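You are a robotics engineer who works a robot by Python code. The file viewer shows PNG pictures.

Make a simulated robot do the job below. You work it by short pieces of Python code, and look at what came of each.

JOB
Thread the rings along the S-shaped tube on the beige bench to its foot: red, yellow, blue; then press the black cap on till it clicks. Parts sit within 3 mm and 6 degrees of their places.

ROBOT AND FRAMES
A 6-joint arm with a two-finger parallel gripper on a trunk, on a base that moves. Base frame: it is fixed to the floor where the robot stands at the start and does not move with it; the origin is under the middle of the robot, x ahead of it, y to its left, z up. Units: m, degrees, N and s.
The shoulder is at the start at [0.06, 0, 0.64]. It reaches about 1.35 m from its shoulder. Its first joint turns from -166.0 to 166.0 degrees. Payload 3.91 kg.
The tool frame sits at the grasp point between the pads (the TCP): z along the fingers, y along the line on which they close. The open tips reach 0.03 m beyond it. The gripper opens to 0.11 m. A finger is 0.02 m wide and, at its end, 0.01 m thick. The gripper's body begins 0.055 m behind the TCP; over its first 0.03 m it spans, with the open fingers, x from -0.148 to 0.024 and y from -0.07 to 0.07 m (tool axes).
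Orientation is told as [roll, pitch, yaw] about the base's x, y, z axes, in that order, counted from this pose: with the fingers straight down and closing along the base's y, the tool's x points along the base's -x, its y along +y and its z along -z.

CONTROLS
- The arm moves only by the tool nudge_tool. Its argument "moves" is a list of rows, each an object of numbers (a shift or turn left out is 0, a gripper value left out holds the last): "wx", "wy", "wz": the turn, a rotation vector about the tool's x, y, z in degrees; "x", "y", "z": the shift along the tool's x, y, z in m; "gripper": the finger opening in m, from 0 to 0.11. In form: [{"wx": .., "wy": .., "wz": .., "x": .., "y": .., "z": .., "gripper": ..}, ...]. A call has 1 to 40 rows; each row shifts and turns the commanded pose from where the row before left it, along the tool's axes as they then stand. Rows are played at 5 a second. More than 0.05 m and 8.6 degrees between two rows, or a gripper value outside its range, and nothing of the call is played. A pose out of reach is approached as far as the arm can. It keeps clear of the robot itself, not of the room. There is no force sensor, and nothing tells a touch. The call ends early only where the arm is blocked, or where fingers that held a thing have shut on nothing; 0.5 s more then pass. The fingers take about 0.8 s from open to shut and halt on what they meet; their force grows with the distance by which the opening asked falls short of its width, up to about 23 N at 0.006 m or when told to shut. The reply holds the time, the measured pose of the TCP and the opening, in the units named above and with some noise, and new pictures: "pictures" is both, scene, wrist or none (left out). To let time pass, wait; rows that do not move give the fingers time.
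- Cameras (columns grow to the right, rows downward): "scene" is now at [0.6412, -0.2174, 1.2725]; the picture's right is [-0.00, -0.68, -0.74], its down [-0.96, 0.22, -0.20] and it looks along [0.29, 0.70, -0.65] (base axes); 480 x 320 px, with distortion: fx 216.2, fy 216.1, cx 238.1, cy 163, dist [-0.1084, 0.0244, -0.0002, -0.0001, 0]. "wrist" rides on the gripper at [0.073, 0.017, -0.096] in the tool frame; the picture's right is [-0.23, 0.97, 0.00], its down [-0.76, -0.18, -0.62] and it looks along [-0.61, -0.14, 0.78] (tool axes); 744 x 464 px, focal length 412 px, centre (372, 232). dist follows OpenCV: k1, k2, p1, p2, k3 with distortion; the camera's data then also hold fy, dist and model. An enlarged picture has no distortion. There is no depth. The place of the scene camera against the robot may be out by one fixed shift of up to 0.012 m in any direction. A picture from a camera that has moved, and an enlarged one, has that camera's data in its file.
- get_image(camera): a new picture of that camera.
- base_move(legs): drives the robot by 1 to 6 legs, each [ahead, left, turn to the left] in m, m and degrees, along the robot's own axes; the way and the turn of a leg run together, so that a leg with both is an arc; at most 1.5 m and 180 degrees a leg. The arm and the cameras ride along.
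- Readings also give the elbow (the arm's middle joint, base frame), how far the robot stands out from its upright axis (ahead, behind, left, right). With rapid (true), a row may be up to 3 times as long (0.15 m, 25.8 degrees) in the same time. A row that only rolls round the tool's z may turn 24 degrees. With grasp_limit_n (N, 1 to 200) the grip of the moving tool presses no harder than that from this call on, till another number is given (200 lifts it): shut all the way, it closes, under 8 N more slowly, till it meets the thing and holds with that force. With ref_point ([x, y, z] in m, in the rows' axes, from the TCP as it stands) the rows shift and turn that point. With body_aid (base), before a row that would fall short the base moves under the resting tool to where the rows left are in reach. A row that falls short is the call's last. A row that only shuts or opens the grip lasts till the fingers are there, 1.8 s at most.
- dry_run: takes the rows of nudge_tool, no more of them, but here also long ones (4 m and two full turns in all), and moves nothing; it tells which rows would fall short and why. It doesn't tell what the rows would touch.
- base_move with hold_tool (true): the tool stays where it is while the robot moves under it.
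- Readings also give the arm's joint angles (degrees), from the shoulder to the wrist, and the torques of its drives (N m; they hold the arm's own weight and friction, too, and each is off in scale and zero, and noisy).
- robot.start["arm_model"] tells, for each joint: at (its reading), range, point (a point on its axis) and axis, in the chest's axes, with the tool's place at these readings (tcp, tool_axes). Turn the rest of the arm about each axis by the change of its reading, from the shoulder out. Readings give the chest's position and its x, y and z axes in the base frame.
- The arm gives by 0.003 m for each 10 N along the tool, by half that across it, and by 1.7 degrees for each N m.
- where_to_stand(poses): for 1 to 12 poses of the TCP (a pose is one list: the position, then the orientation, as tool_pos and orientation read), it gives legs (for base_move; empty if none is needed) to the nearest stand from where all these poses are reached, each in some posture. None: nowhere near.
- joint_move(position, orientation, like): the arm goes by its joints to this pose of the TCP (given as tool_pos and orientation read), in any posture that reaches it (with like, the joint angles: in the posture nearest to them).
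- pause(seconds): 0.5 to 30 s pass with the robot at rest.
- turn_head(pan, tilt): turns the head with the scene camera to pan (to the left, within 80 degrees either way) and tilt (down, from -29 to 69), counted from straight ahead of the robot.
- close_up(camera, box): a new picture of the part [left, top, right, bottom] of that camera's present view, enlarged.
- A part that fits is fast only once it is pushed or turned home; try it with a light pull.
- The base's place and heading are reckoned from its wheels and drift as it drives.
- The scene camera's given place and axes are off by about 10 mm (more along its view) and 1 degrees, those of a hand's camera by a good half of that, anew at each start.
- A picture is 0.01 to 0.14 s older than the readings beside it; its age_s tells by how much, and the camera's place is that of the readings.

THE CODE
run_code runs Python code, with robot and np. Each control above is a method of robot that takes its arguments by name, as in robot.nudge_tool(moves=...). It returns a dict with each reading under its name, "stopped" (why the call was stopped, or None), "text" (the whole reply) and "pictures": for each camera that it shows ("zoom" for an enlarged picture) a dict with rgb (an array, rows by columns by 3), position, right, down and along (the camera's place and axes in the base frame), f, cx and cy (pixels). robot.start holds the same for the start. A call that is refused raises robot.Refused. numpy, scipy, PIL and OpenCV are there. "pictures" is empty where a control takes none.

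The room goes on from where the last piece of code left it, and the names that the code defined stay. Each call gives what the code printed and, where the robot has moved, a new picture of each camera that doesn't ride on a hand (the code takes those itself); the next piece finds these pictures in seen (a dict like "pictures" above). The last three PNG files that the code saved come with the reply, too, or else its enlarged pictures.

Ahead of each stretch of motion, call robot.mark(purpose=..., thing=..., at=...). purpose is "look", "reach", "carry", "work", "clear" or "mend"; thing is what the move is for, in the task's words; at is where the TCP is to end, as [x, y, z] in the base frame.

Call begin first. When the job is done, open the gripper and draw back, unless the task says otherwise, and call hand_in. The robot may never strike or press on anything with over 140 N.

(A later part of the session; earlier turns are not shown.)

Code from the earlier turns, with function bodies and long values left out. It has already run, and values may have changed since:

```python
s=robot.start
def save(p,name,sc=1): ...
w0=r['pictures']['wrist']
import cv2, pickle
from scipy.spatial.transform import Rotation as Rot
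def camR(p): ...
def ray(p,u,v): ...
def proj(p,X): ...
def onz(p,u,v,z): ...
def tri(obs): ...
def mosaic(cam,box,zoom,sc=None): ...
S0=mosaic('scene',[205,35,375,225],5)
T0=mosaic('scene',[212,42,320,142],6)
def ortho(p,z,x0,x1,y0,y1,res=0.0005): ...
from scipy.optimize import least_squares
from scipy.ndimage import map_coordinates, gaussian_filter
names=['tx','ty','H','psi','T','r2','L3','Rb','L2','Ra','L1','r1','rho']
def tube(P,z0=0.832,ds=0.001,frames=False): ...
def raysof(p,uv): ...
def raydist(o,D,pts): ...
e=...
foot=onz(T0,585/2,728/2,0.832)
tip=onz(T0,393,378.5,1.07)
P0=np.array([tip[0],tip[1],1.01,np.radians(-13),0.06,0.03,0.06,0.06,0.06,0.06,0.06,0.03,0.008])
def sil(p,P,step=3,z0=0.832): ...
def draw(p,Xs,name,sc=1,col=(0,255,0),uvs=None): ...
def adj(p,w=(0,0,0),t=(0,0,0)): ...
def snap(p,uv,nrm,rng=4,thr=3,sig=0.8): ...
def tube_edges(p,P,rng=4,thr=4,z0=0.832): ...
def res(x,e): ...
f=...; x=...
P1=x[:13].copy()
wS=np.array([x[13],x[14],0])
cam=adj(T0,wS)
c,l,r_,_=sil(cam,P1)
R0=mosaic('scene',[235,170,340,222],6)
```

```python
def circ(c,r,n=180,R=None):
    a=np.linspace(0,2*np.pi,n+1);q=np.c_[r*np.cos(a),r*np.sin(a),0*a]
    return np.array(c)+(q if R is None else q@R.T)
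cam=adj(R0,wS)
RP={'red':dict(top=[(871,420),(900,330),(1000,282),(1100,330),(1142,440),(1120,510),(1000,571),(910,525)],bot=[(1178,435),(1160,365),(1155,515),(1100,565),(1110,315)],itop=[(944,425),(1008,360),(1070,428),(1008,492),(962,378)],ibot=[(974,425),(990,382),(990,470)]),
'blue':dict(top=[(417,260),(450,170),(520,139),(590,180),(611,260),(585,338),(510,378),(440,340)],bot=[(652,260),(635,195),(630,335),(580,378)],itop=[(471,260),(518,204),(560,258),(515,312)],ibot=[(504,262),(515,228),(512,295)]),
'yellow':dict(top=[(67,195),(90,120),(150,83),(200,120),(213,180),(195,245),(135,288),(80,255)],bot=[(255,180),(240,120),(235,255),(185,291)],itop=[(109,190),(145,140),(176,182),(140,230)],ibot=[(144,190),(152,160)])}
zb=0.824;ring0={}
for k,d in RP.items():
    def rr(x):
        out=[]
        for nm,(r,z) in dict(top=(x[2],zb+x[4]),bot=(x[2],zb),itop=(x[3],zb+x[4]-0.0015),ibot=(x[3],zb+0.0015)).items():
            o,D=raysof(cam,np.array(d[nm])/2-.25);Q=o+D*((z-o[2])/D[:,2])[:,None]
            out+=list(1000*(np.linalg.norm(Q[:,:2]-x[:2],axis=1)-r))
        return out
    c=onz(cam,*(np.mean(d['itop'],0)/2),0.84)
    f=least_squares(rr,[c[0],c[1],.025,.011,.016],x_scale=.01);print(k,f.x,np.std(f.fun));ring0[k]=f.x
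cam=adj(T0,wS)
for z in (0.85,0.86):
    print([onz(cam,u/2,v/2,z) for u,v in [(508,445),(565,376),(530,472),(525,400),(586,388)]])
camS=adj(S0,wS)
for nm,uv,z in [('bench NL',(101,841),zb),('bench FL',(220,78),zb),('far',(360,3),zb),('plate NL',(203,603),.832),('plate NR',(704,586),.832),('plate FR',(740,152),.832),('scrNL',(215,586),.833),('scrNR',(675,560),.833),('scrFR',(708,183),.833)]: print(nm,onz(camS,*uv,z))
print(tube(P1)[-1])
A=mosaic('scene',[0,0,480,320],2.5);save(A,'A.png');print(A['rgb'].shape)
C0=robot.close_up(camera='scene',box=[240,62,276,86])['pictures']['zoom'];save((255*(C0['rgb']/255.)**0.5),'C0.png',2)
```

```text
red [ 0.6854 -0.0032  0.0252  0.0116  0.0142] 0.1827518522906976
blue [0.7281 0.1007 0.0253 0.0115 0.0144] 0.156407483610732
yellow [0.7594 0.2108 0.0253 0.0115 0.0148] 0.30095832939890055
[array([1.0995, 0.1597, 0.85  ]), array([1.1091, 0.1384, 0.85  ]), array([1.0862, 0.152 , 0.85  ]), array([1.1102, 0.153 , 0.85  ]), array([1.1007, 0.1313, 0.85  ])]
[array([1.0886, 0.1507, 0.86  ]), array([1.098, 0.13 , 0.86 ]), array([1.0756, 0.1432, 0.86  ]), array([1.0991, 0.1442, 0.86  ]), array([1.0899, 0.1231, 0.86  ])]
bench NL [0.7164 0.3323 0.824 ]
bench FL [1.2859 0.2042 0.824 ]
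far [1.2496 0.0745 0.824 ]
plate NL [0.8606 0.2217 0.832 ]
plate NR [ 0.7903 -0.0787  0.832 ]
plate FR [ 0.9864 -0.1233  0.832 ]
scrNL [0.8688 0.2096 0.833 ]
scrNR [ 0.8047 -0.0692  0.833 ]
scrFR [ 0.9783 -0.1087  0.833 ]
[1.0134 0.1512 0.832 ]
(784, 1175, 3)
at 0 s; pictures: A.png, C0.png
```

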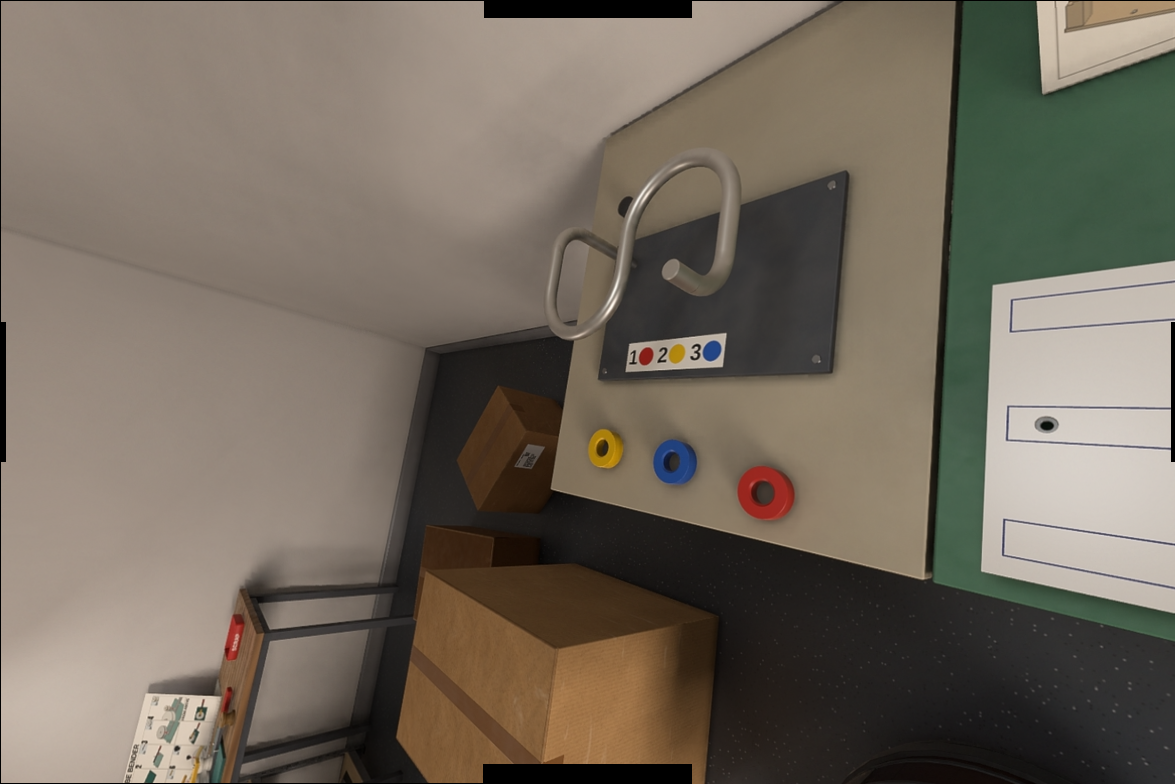

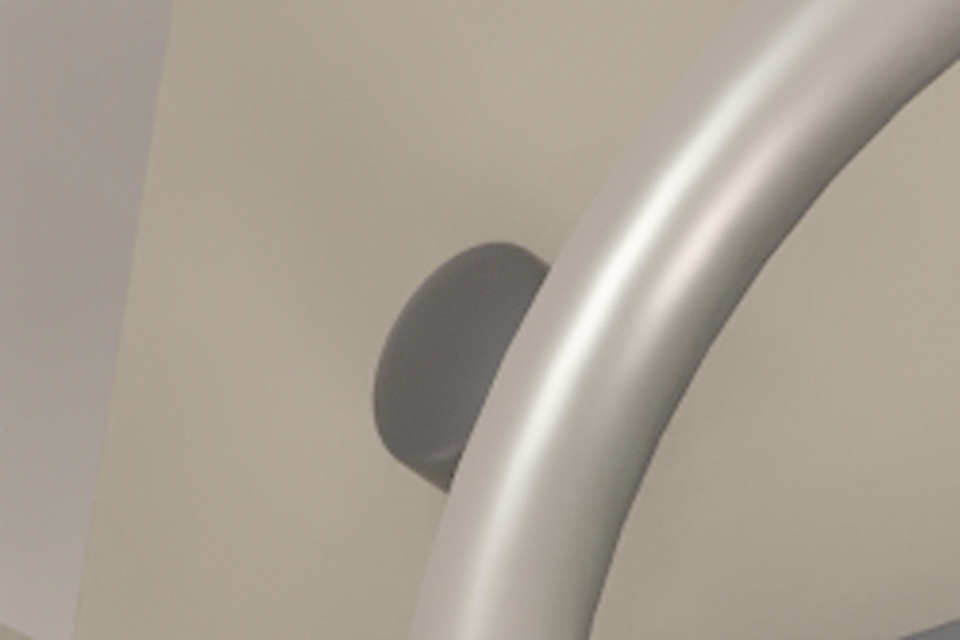

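```python
import time
AM=robot.start['arm_model'];JI=[0,1,3,4,5,6]
RNG=np.array(AM['range'])[JI]
Zv=np.array([0,0,1.])
D0=np.diag([-1.,1,-1])
def ori2R(o): return Rot.from_euler('xyz',o,degrees=True).as_matrix()@D0
def R2ori(R): return Rot.from_matrix(R@D0).as_euler('xyz',degrees=True)
def ik(p,R,base=(0,0,0),flip=False):
    p=np.atleast_2d(p);R=R.reshape(-1,3,3);th=np.radians(base[2])
    sh=np.array([base[0]+0.062*np.cos(th),base[1]+0.062*np.sin(th),0.639])
    W=p-0.205*R[:,:,2]-sh;az=np.arctan2(W[:,1],W[:,0]);r=np.hypot(W[:,0],W[:,1]);d=np.hypot(r,W[:,2])
    Lu,Lf=0.5945,0.549
    c=(Lu**2+d**2-Lf**2)/(2*Lu*d);ok=d<Lu+Lf
    au=np.arctan2(r,W[:,2])-np.arccos(np.clip(c,-1,1))
    af=np.arctan2(r-Lu*np.sin(au),W[:,2]-Lu*np.cos(au))+np.radians(4.85)
    q2=au-np.radians(4.3);q3=af-q2
    er=np.c_[np.cos(az),np.sin(az),0*az];ey=np.c_[-np.sin(az),np.cos(az),0*az]
    fz=er*np.sin(af)[:,None]+Zv*np.cos(af)[:,None];fx=np.cross(ey,fz)
    M=np.einsum('nij,njk->nik',np.stack([fx,ey,fz],1),R)
    q5=np.arccos(np.clip(M[:,2,2],-1,1));q4=np.arctan2(M[:,1,2],M[:,0,2]);q6=np.arctan2(M[:,2,1],-M[:,2,0])
    if flip: q5=-q5;q4=(q4+2*np.pi)%(2*np.pi)-np.pi;q6=(q6+2*np.pi)%(2*np.pi)-np.pi
    q=np.degrees(np.c_[th-az,q2,q3,q4,q5,q6]);q[~ok,2]=-50
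    return q
print(ik(np.array(s['tool_pos']),ori2R(s['orientation'])))
def path(P,z0=0.832,ds=0.001):
    pts,ts,ss,br=tube(P,z0=z0,ds=ds,frames=True)
    psi=P[3];b=np.array([-np.sin(psi),np.cos(psi),0])
    n0=np.where(((ss>=br[2])&(ss<=br[7]))[:,None],Zv,np.cross(ts,b))
    return pts,ts,n0,ss,br
def handR(t,n0,phi,al):
    t=np.atleast_2d(t);n0=np.atleast_2d(n0);phi=np.radians(np.atleast_1d(phi))[:,None];al=np.radians(np.atleast_1d(al))[:,None]
    n=np.cos(phi)*n0+np.sin(phi)*np.cross(t,n0)
    z=np.cos(al)*t-np.sin(al)*n;x=-np.sin(al)*t-np.cos(al)*n
    return np.stack([x,np.cross(z,x),z],-1)
pts,ts,n0,ss,br=path(P1);print(np.array(br))
def at(sv,arr,ss): return np.array([np.interp(sv,ss,arr[:,k]) for k in range(3)]).T
off=np.array([0,0,0.02])
for base in [(0,0,0),(0.15,0,0),(0.15,-0.15,0)]:
  for al in (55,65):
    print('base',base,'al',al)
    for nm,sv,phs in [('tip',0,(70,90)),('str1',br[3],(0,30)),('apex',(br[3]+br[4])/2,(0,)),('mid0',br[4]-0.02,(-20,0,20)),('mid',br[4],(-20,0,20)),('foot',br[9]-0.007,(-90,-110))]:
        for ph in phs:
            R=handR(at(sv,ts,ss),at(sv,n0,ss),ph,al);print('  ',nm,ph,ik(at(sv,pts,ss)-R[0]@off,R,base)[0].round(0))
print(robot.dry_run(moves=[dict(x=-0.14,y=0.077,z=-0.0),dict(y=0.1,z=0.1)])['text'])
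```

```text
[[ 34.0391  -3.4119  78.6056   0.0278 104.9451 -34.0319]]
[0.     0.0256 0.0871 0.1357 0.3194 0.3575 0.5417 0.5903 0.6519 0.7425]
base (0, 0, 0) al 55
   tip 70 [ 16.  23.  73.  51. 105.  71.]
   tip 90 [17. 17. 82. 55. 89. 80.]
   str1 0 [ 3. 13. 88. -8. 45. 14.]
   str1 30 [10. 13. 91. 35. 42. -7.]
   apex 0 [  9.  33.  59.  35.  87. -88.]
   mid0 -20 [   5.   42.   43.   35.  116. -149.]
   mid0 0 [   2.   49.   30.   23.  130. -139.]
   mid0 20 [  -1.   60.  -50.   10.  150. -133.]
   mid -20 [   2.   45.   38.   28.  127. -165.]
   mid 0 [  -1.   49.   30.   11.  135. -161.]
   mid 20 [  -5.   53.   24.   -9.  142. -162.]
   foot -90 [-18.  52.  42. -49. 112. -67.]
   foot -110 [-20.  44.  58. -53.  93. -73.]
base (0, 0, 0) al 65
   tip 70 [ 17.  24.  75.  60. 108.  70.]
   tip 90 [19. 17. 85. 64. 90. 76.]
   str1 0 [ 3. 17. 81. -5. 58. 11.]
   str1 30 [11. 16. 85. 33. 55. -5.]
   apex 0 [  7.  33.  56.  25.  88. -85.]
   mid0 -20 [   4.   38.   50.   29.  105. -152.]
   mid0 0 [   1.   44.   37.   15.  120. -143.]
   mid0 20 [  -3.   53.   21.   -1.  137. -141.]
   mid -20 [   2.   40.   46.   25.  115. -168.]
   mid 0 [  -2.   43.   39.    7.  122. -163.]
   mid 20 [  -5.   46.   35.  -12.  129. -162.]
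   foot -90 [-19.  54.  42. -58. 116. -69.]
   foot -110 [-21.  45.  60. -62.  96. -71.]
base (0.15, 0, 0) al 55
   tip 70 [ 20.   9.  93.  49. 105.  64.]
   tip 90 [ 22.   3. 100.  54.  90.  75.]
   str1 0 [  4.  -1. 105.  -8.  42.  13.]
   str1 30 [ 13.  -1. 108.  38.  41. -13.]
   apex 0 [ 11.  16.  84.  35.  81. -95.]
   mid0 -20 [   6.   23.   75.   32.  106. -157.]
   mid0 0 [   2.   27.   68.   19.  115. -146.]
   mid0 20 [  -2.   31.   63.    6.  125. -138.]
   mid -20 [   3.   25.   72.   24.  115. -173.]
   mid 0 [  -1.   26.   69.    9.  119. -164.]
   mid 20 [  -5.   28.   67.   -6.  124. -157.]
   foot -90 [-21.  35.  75. -44. 104. -54.]
   foot -110 [-23.  29.  84. -52.  89. -62.]
base (0.15, 0, 0) al 65
   tip 70 [ 21.  10.  95.  57. 108.  64.]
   tip 90 [ 23.   4. 102.  63.  92.  71.]
   str1 0 [  4.   2. 100.  -4.  54.  10.]
   str1 30 [ 14.   2. 103.  35.  53. -10.]
   apex 0 [  9.  16.  81.  25.  81. -90.]
   mid0 -20 [   5.   20.   78.   28.   97. -157.]
   mid0 0 [   1.   23.   71.   13.  106. -147.]
   mid0 20 [  -3.   28.   66.   -0.  118. -140.]
   mid -20 [   3.   21.   76.   23.  105. -173.]
   mid 0 [  -2.   23.   72.    6.  109. -165.]
   mid 20 [  -6.   25.   70.  -10.  115. -158.]
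   foot -90 [-22.  37.  75. -52. 110. -54.]
   foot -110 [-24.  30.  85. -60.  94. -60.]
base (0.15, -0.15, 0) al 55
   tip 70 [ 7.  5. 97. 53. 94. 72.]
   tip 90 [  8.  -1. 104.  56.  78.  82.]
   str1 0 [-11.  -0. 104. -19.  45.  34.]
   str1 30 [ -2.  -3. 109.  27.  33.   8.]
   apex 0 [ -0.  15.  86.  36.  74. -85.]
   mid0 -20 [  -5.   23.   75.   35.  100. -149.]
   mid0 0 [  -8.   28.   67.   24.  112. -136.]
   mid0 20 [ -11.   33.   60.   13.  125. -126.]
   mid -20 [  -7.   26.   71.   29.  110. -163.]
   mid 0 [ -11.   28.   66.   15.  118. -153.]
   mid 20 [ -15.   32.   62.    1.  126. -146.]
   foot -90 [-30.  42.  62. -41. 114. -51.]
   foot -110 [-32.  36.  72. -49.  98. -61.]
base (0.15, -0.15, 0) al 65
   tip 70 [ 9.  6. 99. 61. 97. 69.]
   tip 90 [ 10.  -0. 107.  67.  80.  76.]
   str1 0 [-10.   3.  99. -11.  56.  27.]
   str1 30 [ -1.   0. 105.  29.  46.   5.]
   apex 0 [ -3.  16.  83.  25.  76. -79.]
   mid0 -20 [  -6.   20.   78.   30.   91. -148.]
   mid0 0 [ -10.   25.   69.   17.  104. -137.]
   mid0 20 [ -13.   30.   62.    5.  119. -129.]
   mid -20 [  -8.   22.   75.   26.  101. -163.]
   mid 0 [ -12.   25.   69.   11.  109. -154.]
   mid 20 [ -16.   28.   65.   -4.  118. -147.]
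   foot -90 [-31.  44.  61. -49. 119. -53.]
   foot -110 [-33.  37.  73. -57. 103. -60.]
every row is in reach
at 0 s; pictures: scene
```

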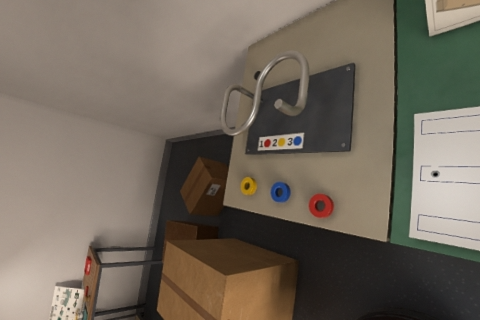

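```python
from scipy.spatial.transform import Slerp
ST=dict(p=np.array(s['tool_pos']),R=ori2R(s['orientation']),last=s)
LOG=[]
Rtc=ST['R'].T@camR(w0);ttc=ST['R'].T@(w0['position']-ST['p']);print(Rtc.T,ttc)
def rows_of(poses,grip=None,p=None,R=None):
    p=ST['p'] if p is None else p;R=ST['R'] if R is None else R;rows=[]
    for i,(q,Q) in enumerate(poses):
        d=R.T@(q-p);w=Rot.from_matrix(R.T@Q).as_rotvec(degrees=True)
        row=dict(x=float(d[0]),y=float(d[1]),z=float(d[2]),wx=float(w[0]),wy=float(w[1]),wz=float(w[2]))
        g=grip[i] if isinstance(grip,(list,np.ndarray)) else grip
        if g is not None: row['gripper']=float(g)
        rows.append(row);p,R=q,Q
    return rows
def report(r):
    ST['last']=r;LOG.append({k:v for k,v in r.items() if k!='pictures'})
    pm=np.array(r['tool_pos']);Rm=ori2R(r['orientation'])
    print('t',r['time_s'],'stopped',r['stopped'],'pos',pm,'ori',r['orientation'],'grip',r['grip_width'])
    print('   err mm',((pm-ST['p'])*1000).round(1),'deg',Rot.from_matrix(Rm@ST['R'].T).as_rotvec(degrees=True).round(2),'q',r['joint angles'],'tau',r['joint torques'])
def play(poses,grip=None,**kw):
    rows=rows_of(poses,grip)
    r=robot.nudge_tool(moves=rows,**kw)
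    ST['p'],ST['R']=np.array(poses[-1][0]),np.array(poses[-1][1]);report(r)
    if r['stopped']: print(r['text'])
    return r
def ease(n,k=2):
    v=np.minimum(np.minimum(np.arange(1,n+1),np.arange(n,0,-1))/(k+1),1.);return np.cumsum(v)/v.sum()
def resample(ps,Rs,dp=0.04,da=7.5,k=2):
    ps=np.array(ps);ro=Rot.from_matrix(np.array(Rs))
    c=np.r_[0,np.cumsum(np.maximum(np.linalg.norm(np.diff(ps,axis=0),axis=1)/dp,np.degrees((ro[:-1].inv()*ro[1:]).magnitude())/da)+1e-9)]
    n=max(1,int(np.ceil(c[-1])))
    while np.diff(np.r_[0,ease(n,k)]).max()*c[-1]>1.0001: n+=1
    u=np.clip(ease(n,k)*c[-1],0,c[-1]);return list(zip(at(u,ps,c),Slerp(c,ro)(u).as_matrix()))
def line(p,R=None,**kw): return resample([ST['p'],p],[ST['R'],ST['R'] if R is None else R],**kw)
VIEWS=[]
def wview(box=(0,0,744,464),zoom=2,name=None):
    m=mosaic('wrist',list(box),zoom);m['cmd']=(ST['p'].copy(),ST['R'].copy());m['rd']=LOG[-1] if LOG else s;VIEWS.append(m)
    if name: save(m,name)
    return m
V0=wview()
tgt=np.array([0.66,-0.02,1.07])
robot.mark(purpose='reach',thing='red ring',at=tgt.tolist())
r=play(line(tgt,ori2R([0,0,-15])))
V1=wview(name='V1.png')
G1=mosaic('scene',[0,0,480,320],3);save(G1,'G1.png')
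```

```text
[[-0.2271  0.9739 -0.0001]
 [-0.7613 -0.1776 -0.6236]
 [-0.6073 -0.1416  0.7817]] [ 0.0718  0.0177 -0.096 ]
t 3.6 stopped None pos [ 0.6591 -0.0193  1.0725] ori [0.1, 0.0, -14.9] grip 0.1099
   err mm [-0.9  0.7  2.5] deg [ 0.1  -0.03  0.1 ] q [1.9, 0.1, 0.0, 89.8, 0.1, 89.8, 12.9] tau [-0.74, -23.97, 0.96, -19.18, -0.13, -0.33, 0.21]
at 4 s; pictures: scene, V1.png, G1.png
```

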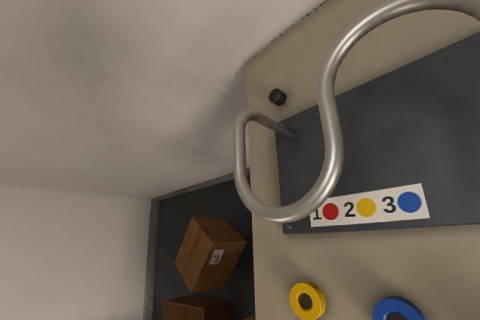

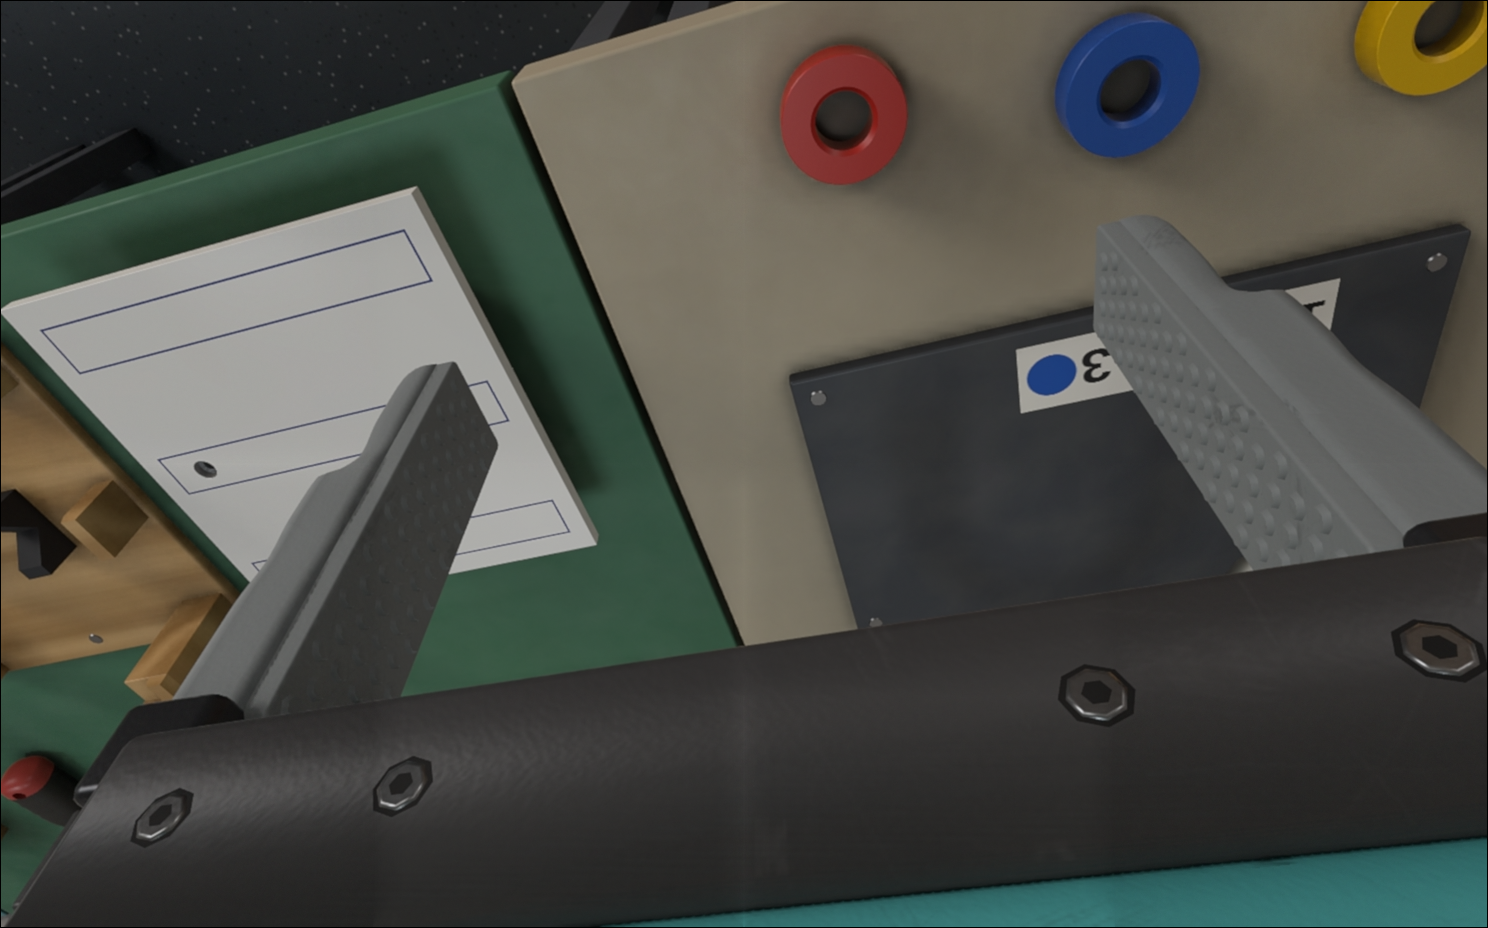

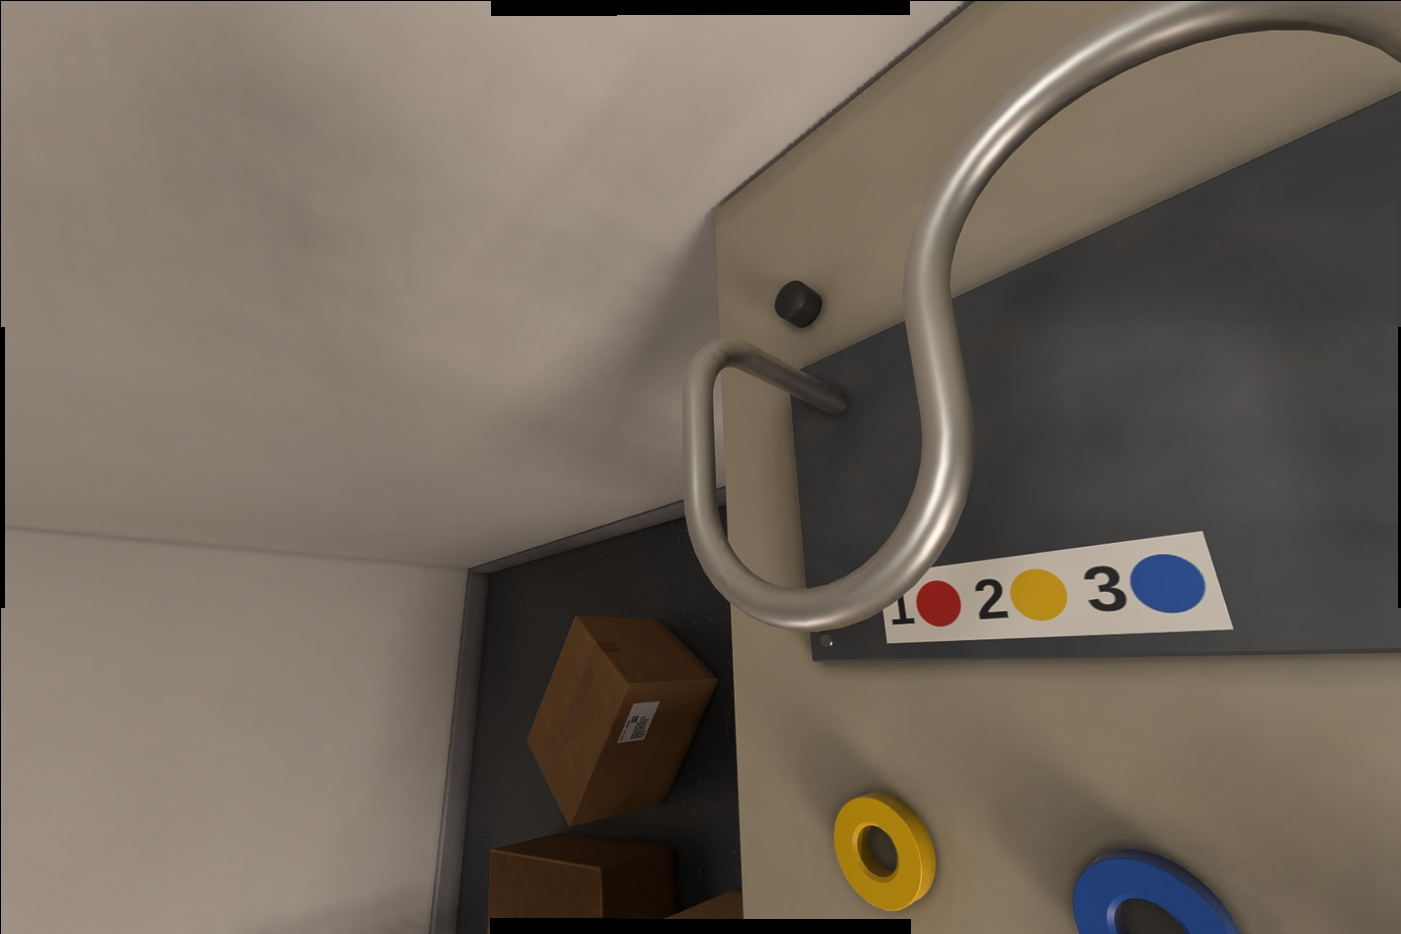

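```python
print(r['text'])
for nm,c,rd in (('start',S0,s),('now',G1,r)):
    R=ori2R(rd['orientation']);p=np.array(rd['tool_pos'])
    print(nm,c['position'],R.T@(c['position']-p));print((R.T@camR(c)).T)
for nm,c,rd in (('start',V0,s),('now',V1,r)):
    R=ori2R(rd['orientation']);p=np.array(rd['tool_pos'])
    print(nm,c['position'],R.T@(c['position']-p));print((R.T@camR(c)).T)
for i in range(3):
    g=robot.get_image(camera='wrist');print(g['pictures']['wrist']['position'],g['pictures']['wrist']['along'],[k for k in g])
```

```text
time_s: 3.6
tool_pos: [0.6591, -0.0193, 1.0725]
orientation: [0.1, 0.0, -14.9]
grip_width: 0.1099
joint angles: [1.9, 0.1, 0.0, 89.8, 0.1, 89.8, 12.9]
joint torques: [-0.74, -23.97, 0.96, -19.18, -0.13, -0.33, 0.21]
elbow: [0.1064, -0.0012, 1.2313]
joints allow a turn about the tool's z of: [160.0, -180.0]
robot x, y, heading: [-0.0002, 0.0007, -0.1]
stands out: [0.823, 0.305, 0.305, 0.305]
chest position: [0.0619, 0.0002, 0.6396]
chest axes: [[1.0, 0.0, -0.003], [0.0, 1.0, 0.0001], [0.003, -0.0001, 1.0]]
head pan, tilt: [47.4, -17.1]
start [ 0.6412 -0.2174  1.2725] [-0.1434  0.0769 -0.0595]
[[-0.0004 -0.6768  0.7361]
 [ 0.9558  0.2163  0.1994]
 [-0.2941  0.7036  0.6468]]
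now [0.817  0.0184 1.1319] [-0.1429  0.0771 -0.0593]
[[-0.0031 -0.6764  0.7365]
 [ 0.9559  0.2142  0.2008]
 [-0.2936  0.7047  0.646 ]]
start [ 0.4261 -0.2767  1.3093] [ 0.0718  0.0177 -0.096 ]
[[-0.2271  0.9739 -0.0001]
 [-0.7613 -0.1776 -0.6236]
 [-0.6073 -0.1416  0.7817]]
now [0.5928 0.0158 1.1676] [ 0.0731  0.017  -0.0951]
[[-0.2258  0.9742 -0.0007]
 [-0.76   -0.1766 -0.6254]
 [-0.6094 -0.1407  0.7803]]
[0.5928 0.0158 1.1676] [ 0.5531 -0.2913 -0.7805] ['stopped', 'text', 'taken', 'pictures']
[0.5928 0.0158 1.1676] [ 0.5531 -0.2913 -0.7805] ['stopped', 'text', 'taken', 'pictures']
[0.5928 0.0158 1.1676] [ 0.5531 -0.2913 -0.7805] ['stopped', 'text', 'taken', 'pictures']
at 4 s; pictures: none, as the robot has not moved
```

```python
G1h=mosaic('scene',[215,0,480,320],5)
C1=robot.close_up(camera='scene',box=[255,82,300,112])['pictures']['zoom'];save((255*(C1['rgb']/255.)**0.5),'C1.png',2)
robot.mark(purpose='look',thing='red ring and S-shaped tube',at=ST['p'].tolist())
r=robot.turn_head(pan=-20,tilt=45);print(r['text']);report(r)
G2=mosaic('scene',[0,0,480,320],3);save(G2,'G2.png')
R=ori2R(r['orientation']);p=np.array(r['tool_pos']);print(R.T@(G2['position']-p));print((R.T@camR(G2)).T)
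```

```text
time_s: 5.2
tool_pos: [0.659, -0.0194, 1.0725]
orientation: [0.1, 0.0, -14.9]
grip_width: 0.1099
joint angles: [1.9, 0.1, 0.0, 89.8, 0.1, 89.8, 12.9]
joint torques: [-1.93, -23.19, 1.16, -19.16, -0.23, -0.27, 0.29]
elbow: [0.1064, -0.0012, 1.2313]
robot x, y, heading: [-0.0002, 0.0007, -0.1]
stands out: [0.771, 0.305, 0.305, 0.305]
chest position: [0.0619, 0.0002, 0.6396]
chest axes: [[1.0, 0.0, -0.003], [0.0, 1.0, 0.0001], [0.003, -0.0001, 1.0]]
head pan, tilt: [-4.8, 30.9]
cut short: leg 1
t 5.2 stopped None pos [ 0.659  -0.0194  1.0725] ori [0.1, 0.0, -14.9] grip 0.1099
   err mm [-1.   0.6  2.5] deg [ 0.1  -0.03  0.1 ] q [1.9, 0.1, 0.0, 89.8, 0.1, 89.8, 12.9] tau [-1.93, -23.19, 1.16, -19.16, -0.23, -0.27, 0.29]
[-0.0461 -0.0096 -0.0169]
[[-0.0021 -0.9964 -0.0848]
 [ 0.8588  0.0417 -0.5106]
 [ 0.5123 -0.0738  0.8556]]
at 5 s; pictures: scene, C1.png, G2.png
```

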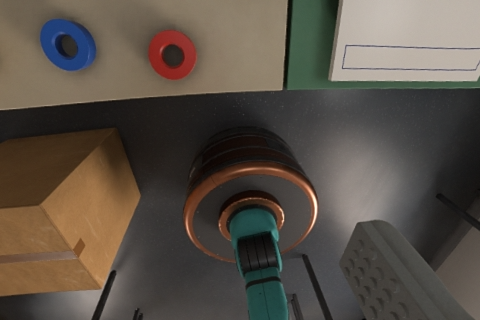

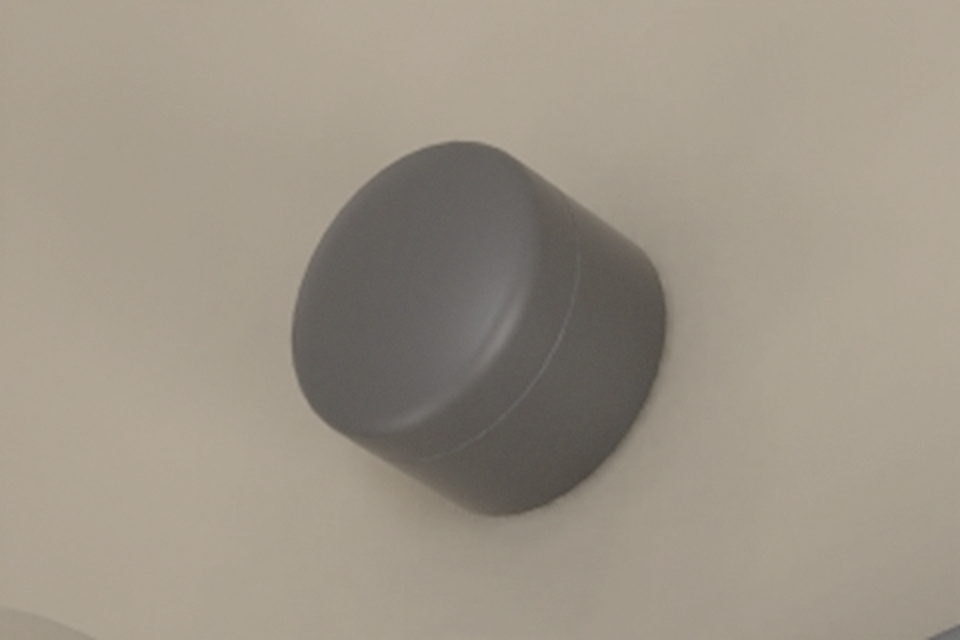

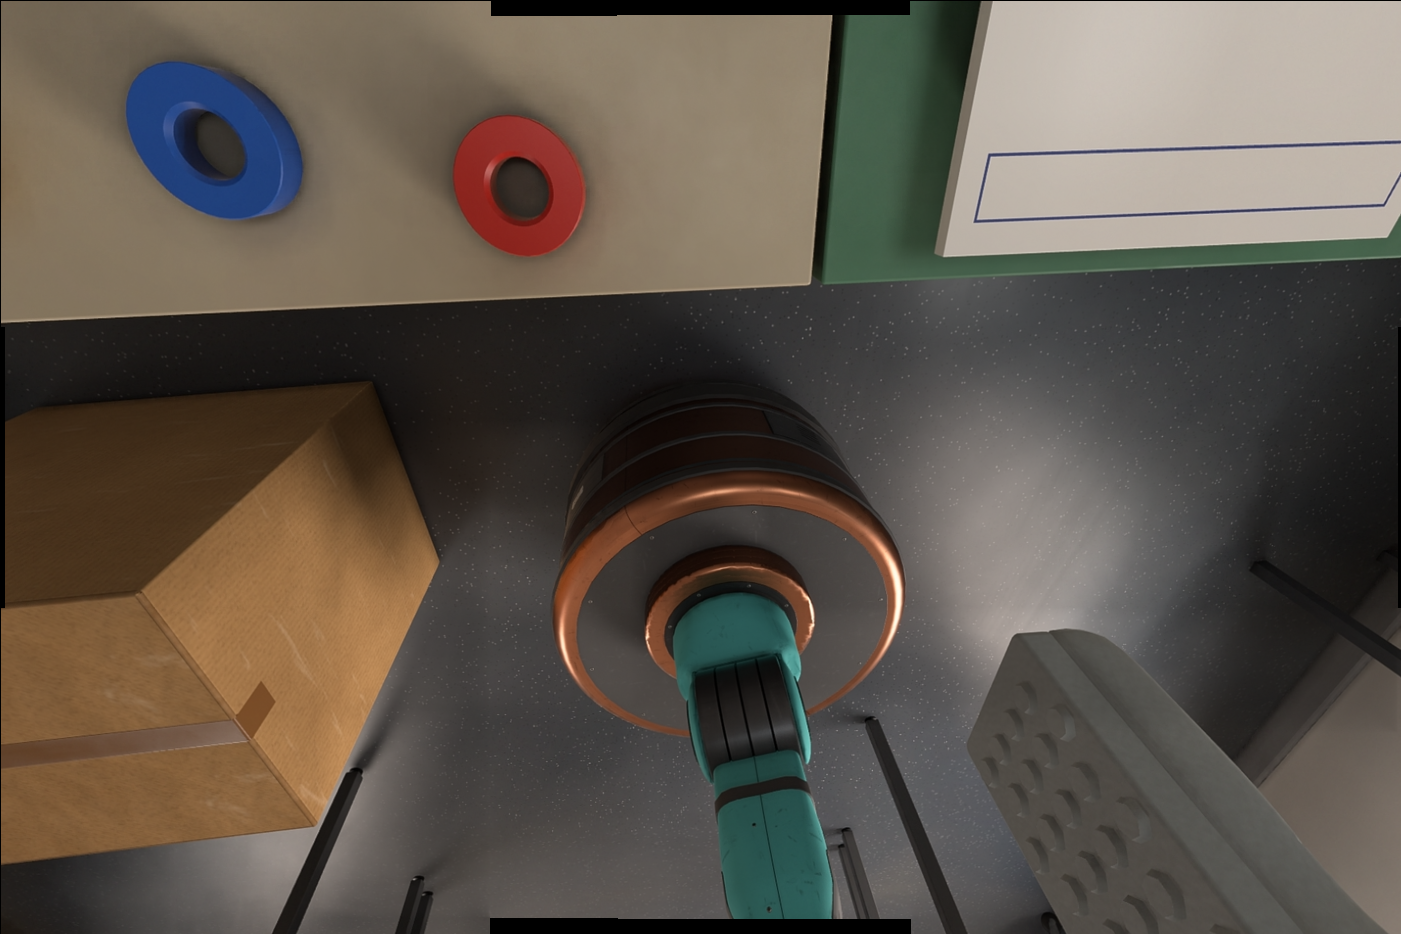

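```python
def dry(poses,show=True):
    d=robot.dry_run(moves=rows_of(poses))
    if show: print(d['text'])
    return d
for yaw,lean in [(155,0),(155,10),(155,20),(155,30),(0,20),(0,30),(90,20)]:
    R=Rot.from_euler('y',lean,degrees=True).as_matrix()@ori2R([0,0,yaw])
    W=ST['p']-0.205*ST['R'][:,2];p=W+0.205*R[:,2]
    print(yaw,lean,ik(p,R).round(0));d=dry([(ST['p'],ori2R([0,0,yaw])),(p,R)])
print({k:v for k,v in d.items() if k!='pictures'})
for nm,uv,z in [('box',(372,382),0),('box',(438,560),0),('box',(315,826),0),('leg',(1258,566),0)]: print(nm,onz(G2,*uv,z))
print(onz(w0,445,20,0),onz(w0,430,2,0),onz(w0,465,2,0),onz(w0,610,5,0))
```

```text
155 0 [[   2.    1.   90.    0.   90. -157.]]
every row is in reach
155 10 [[   2.    1.   90.   -0.  100. -157.]]
every row is in reach
155 20 [[   2.    1.   90.   -1.  110. -157.]]
would fall short: row 2 (row 2: the arm would meet the robot's body; short by 0.019 m and 5.0 degrees; no clear posture reaches the last pose from here; it does with the base 0.0 m ahead and -0.1 to the left; it does with the tool turned by [13.0, -6.0, -5.0] degrees about the base axes; with body_aid the robot looks for a place from which the rows are in reach)
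155 30 [[   2.    1.   90.   -1.  120. -157.]]
would fall short: row 2 (row 2: the arm would meet the robot's body; short by 0.056 m and 16.0 degrees; no clear posture reaches the last pose from here; it does with the base 0.318 m ahead and -0.318 to the left; it does with the tool turned by [9.0, -28.0, -5.0] degrees about the base axes; with body_aid the robot looks for a place from which the rows are in reach)
0 20 [[  2.   1.  90.  -1. 110.  -2.]]
every row is in reach
0 30 [[  2.   1.  90.  -1. 120.  -2.]]
would fall short: row 2 (row 2: joint 5 at its end (1 is at the shoulder); short by 0.017 m and 5.0 degrees; no clear posture reaches the last pose from here; it does with the base 0.318 m ahead and 0.318 to the left; it does with the tool turned by [9.0, -11.0, -5.0] degrees about the base axes; with body_aid the robot looks for a place from which the rows are in reach)
90 20 [[  2.   1.  90.  -1. 110. -92.]]
every row is in reach
{'stopped': None, 'text': 'every row is in reach', 'every row is in reach': ''}
box [0.4504 0.5965 0.    ]
box [0.006  0.6905 0.    ]
box [-0.8817  1.5956  0.    ]
leg [-0.7321 -1.4223  0.    ]
[ 0.7274 -0.1291  0.    ] [ 0.672  -0.1646  0.    ] [ 0.6944 -0.0688  0.    ] [0.7951 0.3296 0.    ]
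at 5 s; pictures: scene
```

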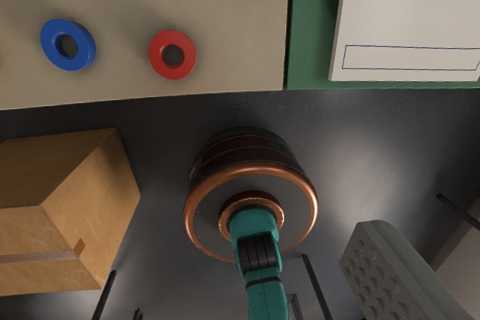

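```python
robot.mark(purpose='clear',thing='head camera, out of the way of the rings and tube',at=ST['p'].tolist())
r=robot.turn_head(pan=-80,tilt=10);print(r['text']);report(r)
G3=mosaic('scene',[0,0,480,320],2);save(G3,'G3.png')
R=ori2R(r['orientation']);p=np.array(r['tool_pos']);print(R.T@(G3['position']-p));print((R.T@camR(G3)).T)
for yaw,lean in [(170,10),(170,20),(155,20),(140,24),(120,24),(90,24),(-90,24),(-120,24),(-150,24)]:
    R=Rot.from_euler('y',lean,degrees=True).as_matrix()@ori2R([0,0,yaw])
    W=ST['p']-0.205*ST['R'][:,2];p=W+0.205*R[:,2]
    print(yaw,lean,ik(p,R).round(0),dry([(ST['p'],ori2R([0,0,yaw/2])),(ST['p'],ori2R([0,0,yaw])),(p,R)],False)['text'][:110])
```

```text
time_s: 7.1
tool_pos: [0.659, -0.0194, 1.0725]
orientation: [0.1, 0.0, -14.9]
grip_width: 0.1099
joint angles: [1.9, 0.1, 0.0, 89.8, 0.1, 89.8, 12.9]
joint torques: [-1.14, -23.15, 1.42, -19.79, -0.26, -0.28, 0.21]
elbow: [0.1064, -0.0012, 1.2313]
robot x, y, heading: [-0.0002, 0.0007, -0.1]
stands out: [0.77, 0.305, 0.305, 0.305]
chest position: [0.0619, 0.0001, 0.6396]
chest axes: [[1.0, 0.0, -0.003], [0.0, 1.0, 0.0001], [0.003, -0.0001, 1.0]]
head pan, tilt: [-80.1, 10.0]
t 7.1 stopped None pos [ 0.659  -0.0194  1.0725] ori [0.1, 0.0, -14.9] grip 0.1099
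   err mm [-1.   0.6  2.5] deg [ 0.1  -0.03  0.1 ] q [1.9, 0.1, 0.0, 89.8, 0.1, 89.8, 12.9] tau [-1.14, -23.15, 1.42, -19.79, -0.26, -0.28, 0.21]
[-0.0892 -0.1179 -0.1092]
[[ 0.0016 -0.1723 -0.985 ]
 [ 0.9851  0.1695 -0.028 ]
 [ 0.1718 -0.9703  0.17  ]]
170 10 [[   2.    1.   90.   -0.  100. -172.]] every row is in reach
170 20 [[   2.    1.   90.   -1.  110. -172.]] would fall short: row 3 (row 3: the arm would meet the robot's body; short by 0.036 m and 10.0 degrees; no cle
155 20 [[   2.    1.   90.   -1.  110. -157.]] would fall short: row 3 (row 3: the arm would meet the robot's body; short by 0.019 m and 5.0 degrees; no clea
140 24 [[   2.    1.   90.   -1.  114. -142.]] would fall short: row 3 (row 3: the arm would meet the robot's body; short by 0.006 m and 2.0 degrees; no clea
120 24 [[   2.    1.   90.   -1.  114. -122.]] every row is in reach
90 24 [[  2.   1.  90.  -1. 114. -92.]] every row is in reach
-90 24 [[  2.   1.  90.  -1. 114.  88.]] every row is in reach
-120 24 [[  2.   1.  90.  -1. 114. 118.]] every row is in reach
-150 24 [[  2.   1.  90.  -1. 114. 148.]] would fall short: row 3 (row 3: the arm would meet the robot's body; short by 0.016 m and 5.0 degrees; no clea
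at 7 s; pictures: scene, G3.png
```

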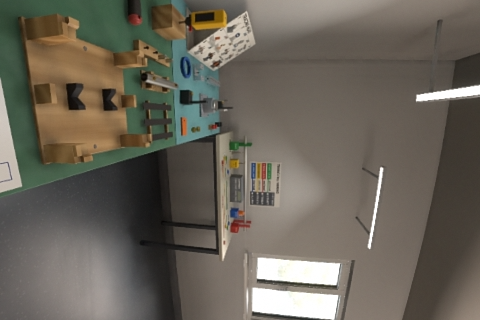

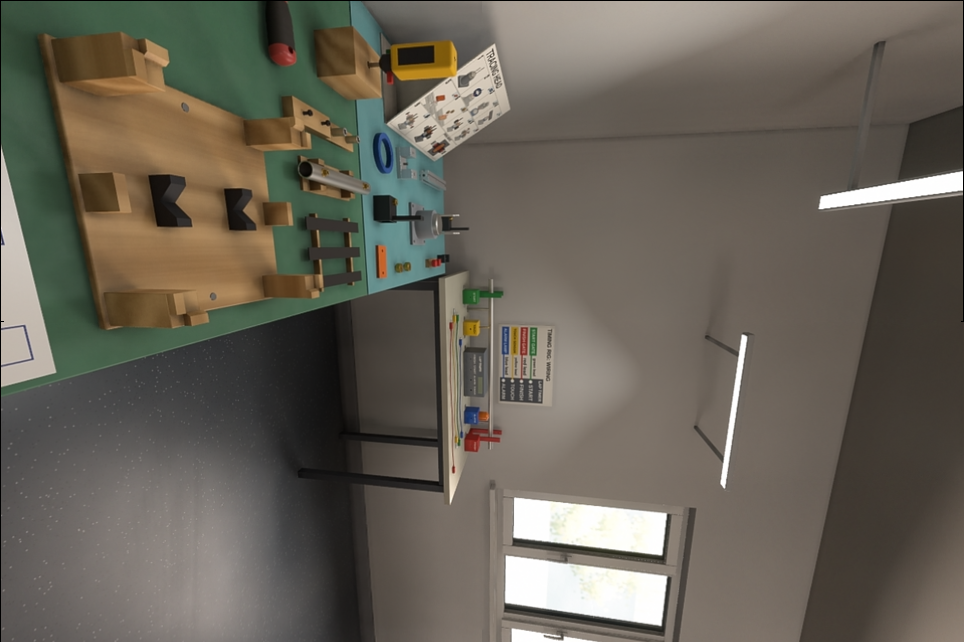

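```python
def boxpts(x,y,z,st=0.01):
    g=[np.linspace(a,b,max(2,int(np.ceil((b-a)/st))+1)) for a,b in (x,y,z)]
    X=np.stack(np.meshgrid(*g,indexing='ij'),-1).reshape(-1,3)
    m=np.zeros(len(X),bool)
    for k,(a,b) in enumerate((x,y,z)): m|=np.isclose(X[:,k],a)|np.isclose(X[:,k],b)
    return X[m]
def handmodel(op=0.05):
    parts={}
    h=op/2
    f=np.vstack([boxpts((-.01,.01),(h,h+.011),(0,.03),.007),boxpts((-.012,.012),(h,h+.016),(-.055,0),.008)])
    parts['finger']=(np.vstack([f,f*[1,-1,1]]),0)
    parts['body']=(boxpts((-.024,.024),(-.07,.07),(-.085,-.055),.012),0)
    parts['body2']=(boxpts((-.022,.022),(-.05,.05),(-.125,-.095),.02),0.012)
    parts['wrist']=(np.linspace([0,0,-.14],[0,0,-.21],4),0.048)
    parts['cam']=(np.array([[0.08,0.005,-.105],[0.08,0.03,-.105],[0.05,0.012,-.11]]),0.026)
    parts['neck']=(np.linspace([-.04,0,-.13],[-.085,0,-.13],3),0.032)
    parts['head']=(np.linspace([-.085,0,-.13],[-.08,-.1,-.112],5),0.036)
    return parts
ENV=dict(psi=-0.223,a0=0.625,b1=0.482,zb=0.824)
def sdbox(Q,lo,hi):
    d=np.maximum(np.array(lo)-Q,Q-np.array(hi));return np.linalg.norm(np.maximum(d,0),axis=-1)+np.minimum(d.max(-1),0)
from scipy.spatial import cKDTree
def setenv(P,z0):
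    global TT,AB
    TT=cKDTree(tube(P,z0=z0,frames=True)[0]);ps=ENV['psi'];AB=np.array([[np.cos(ps),np.sin(ps),0],[-np.sin(ps),np.cos(ps),0],[0,0,1]])
setenv(P1,0.832)
for uv in [(418,190),(598,543),(3,308)]: print('white',AB@onz(V1,*uv,0.873))
def envd(X):
    Q=X@AB.T;zb=ENV['zb']
    return dict(bench=sdbox(Q,(ENV['a0'],-2,0.7),(1.21,ENV['b1'],zb)),plate=sdbox(Q,(0.785,0.095,0.8),(0.995,0.41,zb+.008)),white=sdbox(Q,(0.635,-0.23,0.8),(0.86,-0.01,0.875)),card=sdbox(Q,(0.98,-0.45,0.8),(1.2,-0.02,1.05)),wall=1.21-Q[...,0],tube=TT.query(X)[0]-0.008)
def clear(p,R,op=0.05,skip=()):
    best=[]
    for k,(X,rad) in handmodel(op).items():
        for e_,d in envd(X@R.T+p).items():
            if (k,e_) not in skip: best.append((round(float(d.min()-rad)*1000,1),k,e_))
    return sorted(best)
def jm(q):
    lim5=np.interp(abs(q[:,5]),[0,132,142,148,157,172],[115,115,112,109,105,100])
    return np.min(np.c_[q-RNG[:,0],RNG[:,1]-q,lim5-abs(q[:,4]),(q[:,2]-12)],axis=1)
a_=AB[0];b_=AB[1]
off=np.array([-0.005,0,0.02])
out=[]
for al in (60,65,70,75):
  for bx in (0.08,0.12,0.16,0.2,0.24):
    for by in (-0.3,-0.2,-0.1,0,0.1):
        if np.dot([bx,by,0],a_)+0.305>0.60: continue
        base=(bx,by,0);m={}
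        for k,x in ring0.items():
            ph=np.arange(140,221,5.);R=handR(-Zv,a_,ph,al);q=ik(np.array([x[0],x[1],.831])-R@off,R,base);j=jm(q);j=np.minimum(j,abs(q[:,4])-10);m[k]=(j.max().round(0),ph[j.argmax()])
        w=[]
        for sv in np.linspace(br[4]-0.05,br[5]+0.05,8):
            ph=np.arange(-25,26,5.);R=handR(at(sv,ts,ss),at(sv,n0,ss),ph,al+3);j=jm(ik(at(sv,pts,ss)-R@off,R,base));w.append((j.max().round(0),ph[j.argmax()]))
        m['S']=min(w)
        R=handR(-Zv,a_,-110,al);m['foot']=(min(jm(ik(pts[-1]+[0,0,dz]-R@off,R,base))[0] for dz in(0.007,0.09)).round(0),0)
        out.append((min(v[0] for v in m.values()),al,base,{k:(float(v[0]),float(v[1])) for k,v in m.items()}))
for al in (60,65,70,75):
    for o in sorted([o for o in out if o[1]==al],key=lambda o:-o[0])[:5]: print(o)
for al in (60,65,70,75):
    for ph in (150,180,200):
        R=handR(-Zv,a_,ph,al)[0];print('pick',al,ph,[clear(np.array([x[0],x[1],.831])-R@off,R,0.075,skip=[('finger','bench')])[0] for x in ring0.values()])
    for ph in (-90,-100,-110):
        R=handR(-Zv,a_,ph,al)[0];print('foot',al,ph,clear(pts[-1]+[0,0,.008]-R@off,R,skip=[('finger','plate'),('finger','bench'),('finger','tube')])[:3])
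```

```text
white [0.649 0.005 0.873]
white [0.8319 0.0024 0.873 ]
white [ 0.6485 -0.1775  0.873 ]
(np.float64(7.0), 60, (0.24, -0.2, 0), {'red': (14.0, 220.0), 'blue': (25.0, 220.0), 'yellow': (32.0, 210.0), 'S': (7.0, -25.0), 'foot': (7.0, 0.0)})
(np.float64(6.0), 60, (0.2, -0.2, 0), {'red': (16.0, 220.0), 'blue': (27.0, 220.0), 'yellow': (34.0, 210.0), 'S': (6.0, -25.0), 'foot': (7.0, 0.0)})
(np.float64(4.0), 60, (0.16, -0.2, 0), {'red': (19.0, 220.0), 'blue': (30.0, 220.0), 'yellow': (36.0, 205.0), 'S': (4.0, -25.0), 'foot': (7.0, 0.0)})
(np.float64(3.0), 60, (0.12, -0.2, 0), {'red': (22.0, 220.0), 'blue': (33.0, 220.0), 'yellow': (39.0, 205.0), 'S': (3.0, -25.0), 'foot': (6.0, 0.0)})
(np.float64(1.0), 60, (0.24, -0.1, 0), {'red': (7.0, 220.0), 'blue': (17.0, 220.0), 'yellow': (27.0, 220.0), 'S': (1.0, -20.0), 'foot': (13.0, 0.0)})
(np.float64(6.0), 65, (0.24, -0.1, 0), {'red': (6.0, 220.0), 'blue': (16.0, 220.0), 'yellow': (27.0, 220.0), 'S': (6.0, -15.0), 'foot': (11.0, 0.0)})
(np.float64(5.0), 65, (0.16, -0.2, 0), {'red': (18.0, 220.0), 'blue': (29.0, 220.0), 'yellow': (35.0, 205.0), 'S': (9.0, -25.0), 'foot': (5.0, 0.0)})
(np.float64(5.0), 65, (0.2, -0.2, 0), {'red': (15.0, 220.0), 'blue': (26.0, 220.0), 'yellow': (33.0, 205.0), 'S': (10.0, -20.0), 'foot': (5.0, 0.0)})
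(np.float64(5.0), 65, (0.2, -0.1, 0), {'red': (9.0, 220.0), 'blue': (18.0, 220.0), 'yellow': (29.0, 220.0), 'S': (5.0, -20.0), 'foot': (11.0, 0.0)})
(np.float64(5.0), 65, (0.24, -0.2, 0), {'red': (13.0, 220.0), 'blue': (24.0, 220.0), 'yellow': (30.0, 205.0), 'S': (12.0, -20.0), 'foot': (5.0, 0.0)})
(np.float64(8.0), 70, (0.16, -0.1, 0), {'red': (10.0, 220.0), 'blue': (20.0, 220.0), 'yellow': (29.0, 215.0), 'S': (8.0, -15.0), 'foot': (10.0, 0.0)})
(np.float64(8.0), 70, (0.2, -0.1, 0), {'red': (8.0, 220.0), 'blue': (18.0, 220.0), 'yellow': (27.0, 215.0), 'S': (9.0, -10.0), 'foot': (10.0, 0.0)})
(np.float64(6.0), 70, (0.12, -0.1, 0), {'red': (13.0, 220.0), 'blue': (24.0, 220.0), 'yellow': (33.0, 215.0), 'S': (6.0, -15.0), 'foot': (10.0, 0.0)})
(np.float64(5.0), 70, (0.08, -0.1, 0), {'red': (17.0, 220.0), 'blue': (27.0, 220.0), 'yellow': (35.0, 215.0), 'S': (5.0, -20.0), 'foot': (9.0, 0.0)})
(np.float64(5.0), 70, (0.24, -0.1, 0), {'red': (5.0, 220.0), 'blue': (15.0, 220.0), 'yellow': (24.0, 220.0), 'S': (10.0, -10.0), 'foot': (9.0, 0.0)})
(np.float64(8.0), 75, (0.08, -0.1, 0), {'red': (16.0, 220.0), 'blue': (26.0, 220.0), 'yellow': (33.0, 210.0), 'S': (9.0, -15.0), 'foot': (8.0, 0.0)})
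(np.float64(8.0), 75, (0.12, -0.1, 0), {'red': (12.0, 220.0), 'blue': (23.0, 220.0), 'yellow': (30.0, 215.0), 'S': (11.0, -10.0), 'foot': (8.0, 0.0)})
(np.float64(8.0), 75, (0.16, -0.1, 0), {'red': (9.0, 220.0), 'blue': (20.0, 220.0), 'yellow': (29.0, 215.0), 'S': (11.0, -5.0), 'foot': (8.0, 0.0)})
(np.float64(6.0), 75, (0.12, 0, 0), {'red': (8.0, 220.0), 'blue': (16.0, 220.0), 'yellow': (26.0, 220.0), 'S': (6.0, -5.0), 'foot': (14.0, 0.0)})
(np.float64(6.0), 75, (0.2, -0.1, 0), {'red': (6.0, 220.0), 'blue': (17.0, 220.0), 'yellow': (26.0, 215.0), 'S': (13.0, -5.0), 'foot': (8.0, 0.0)})
pick 60 150 [(28.0, 'body', 'bench'), (28.0, 'body', 'bench'), (28.0, 'body', 'bench')]
pick 60 180 [(41.3, 'body', 'bench'), (30.4, 'body', 'bench'), (28.6, 'body', 'bench')]
pick 60 200 [(28.1, 'body', 'bench'), (10.4, 'head', 'bench'), (19.0, 'head', 'bench')]
foot 60 -90 [(8.8, 'head', 'bench'), (31.3, 'neck', 'bench'), (33.5, 'cam', 'tube')]
foot 60 -100 [(23.0, 'head', 'bench'), (27.2, 'cam', 'tube'), (28.9, 'neck', 'bench')]
foot 60 -110 [(17.8, 'head', 'bench'), (19.5, 'cam', 'tube'), (21.8, 'neck', 'bench')]
pick 65 150 [(21.5, 'body', 'bench'), (21.5, 'body', 'bench'), (21.5, 'body', 'bench')]
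pick 65 180 [(38.4, 'body', 'bench'), (25.2, 'body', 'bench'), (22.6, 'body', 'bench')]
pick 65 200 [(21.7, 'body', 'bench'), (9.2, 'head', 'bench'), (17.9, 'head', 'bench')]
foot 65 -90 [(5.1, 'head', 'bench'), (24.8, 'neck', 'bench'), (30.5, 'body', 'bench')]
foot 65 -100 [(20.1, 'head', 'bench'), (22.7, 'neck', 'bench'), (30.5, 'body', 'bench')]
foot 65 -110 [(13.6, 'head', 'bench'), (16.6, 'neck', 'bench'), (24.2, 'body', 'plate')]
pick 70 150 [(14.8, 'body', 'bench'), (14.8, 'body', 'bench'), (14.8, 'body', 'bench')]
pick 70 180 [(36.0, 'body', 'bench'), (20.5, 'body', 'bench'), (16.8, 'body', 'bench')]
pick 70 200 [(15.4, 'body', 'bench'), (7.7, 'head', 'bench'), (14.8, 'body', 'bench')]
foot 70 -90 [(3.3, 'head', 'bench'), (19.9, 'neck', 'bench'), (23.8, 'body', 'bench')]
foot 70 -100 [(17.6, 'neck', 'bench'), (18.4, 'head', 'bench'), (23.8, 'body', 'bench')]
foot 70 -110 [(10.7, 'neck', 'bench'), (11.8, 'head', 'bench'), (18.7, 'body', 'plate')]
pick 75 150 [(8.1, 'body', 'bench'), (8.1, 'body', 'bench'), (8.1, 'body', 'bench')]
pick 75 180 [(34.2, 'body', 'bench'), (16.7, 'body', 'bench'), (11.7, 'body', 'bench')]
pick 75 200 [(9.3, 'body', 'bench'), (5.1, 'head', 'bench'), (8.1, 'body', 'bench')]
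foot 75 -90 [(0.5, 'head', 'bench'), (16.4, 'neck', 'bench'), (17.1, 'body', 'bench')]
foot 75 -100 [(14.3, 'neck', 'bench'), (15.6, 'head', 'bench'), (17.1, 'body', 'bench')]
foot 75 -110 [(7.7, 'neck', 'bench'), (9.2, 'head', 'bench'), (13.8, 'body', 'plate')]
at 7 s; pictures: none, as the robot has not moved
```

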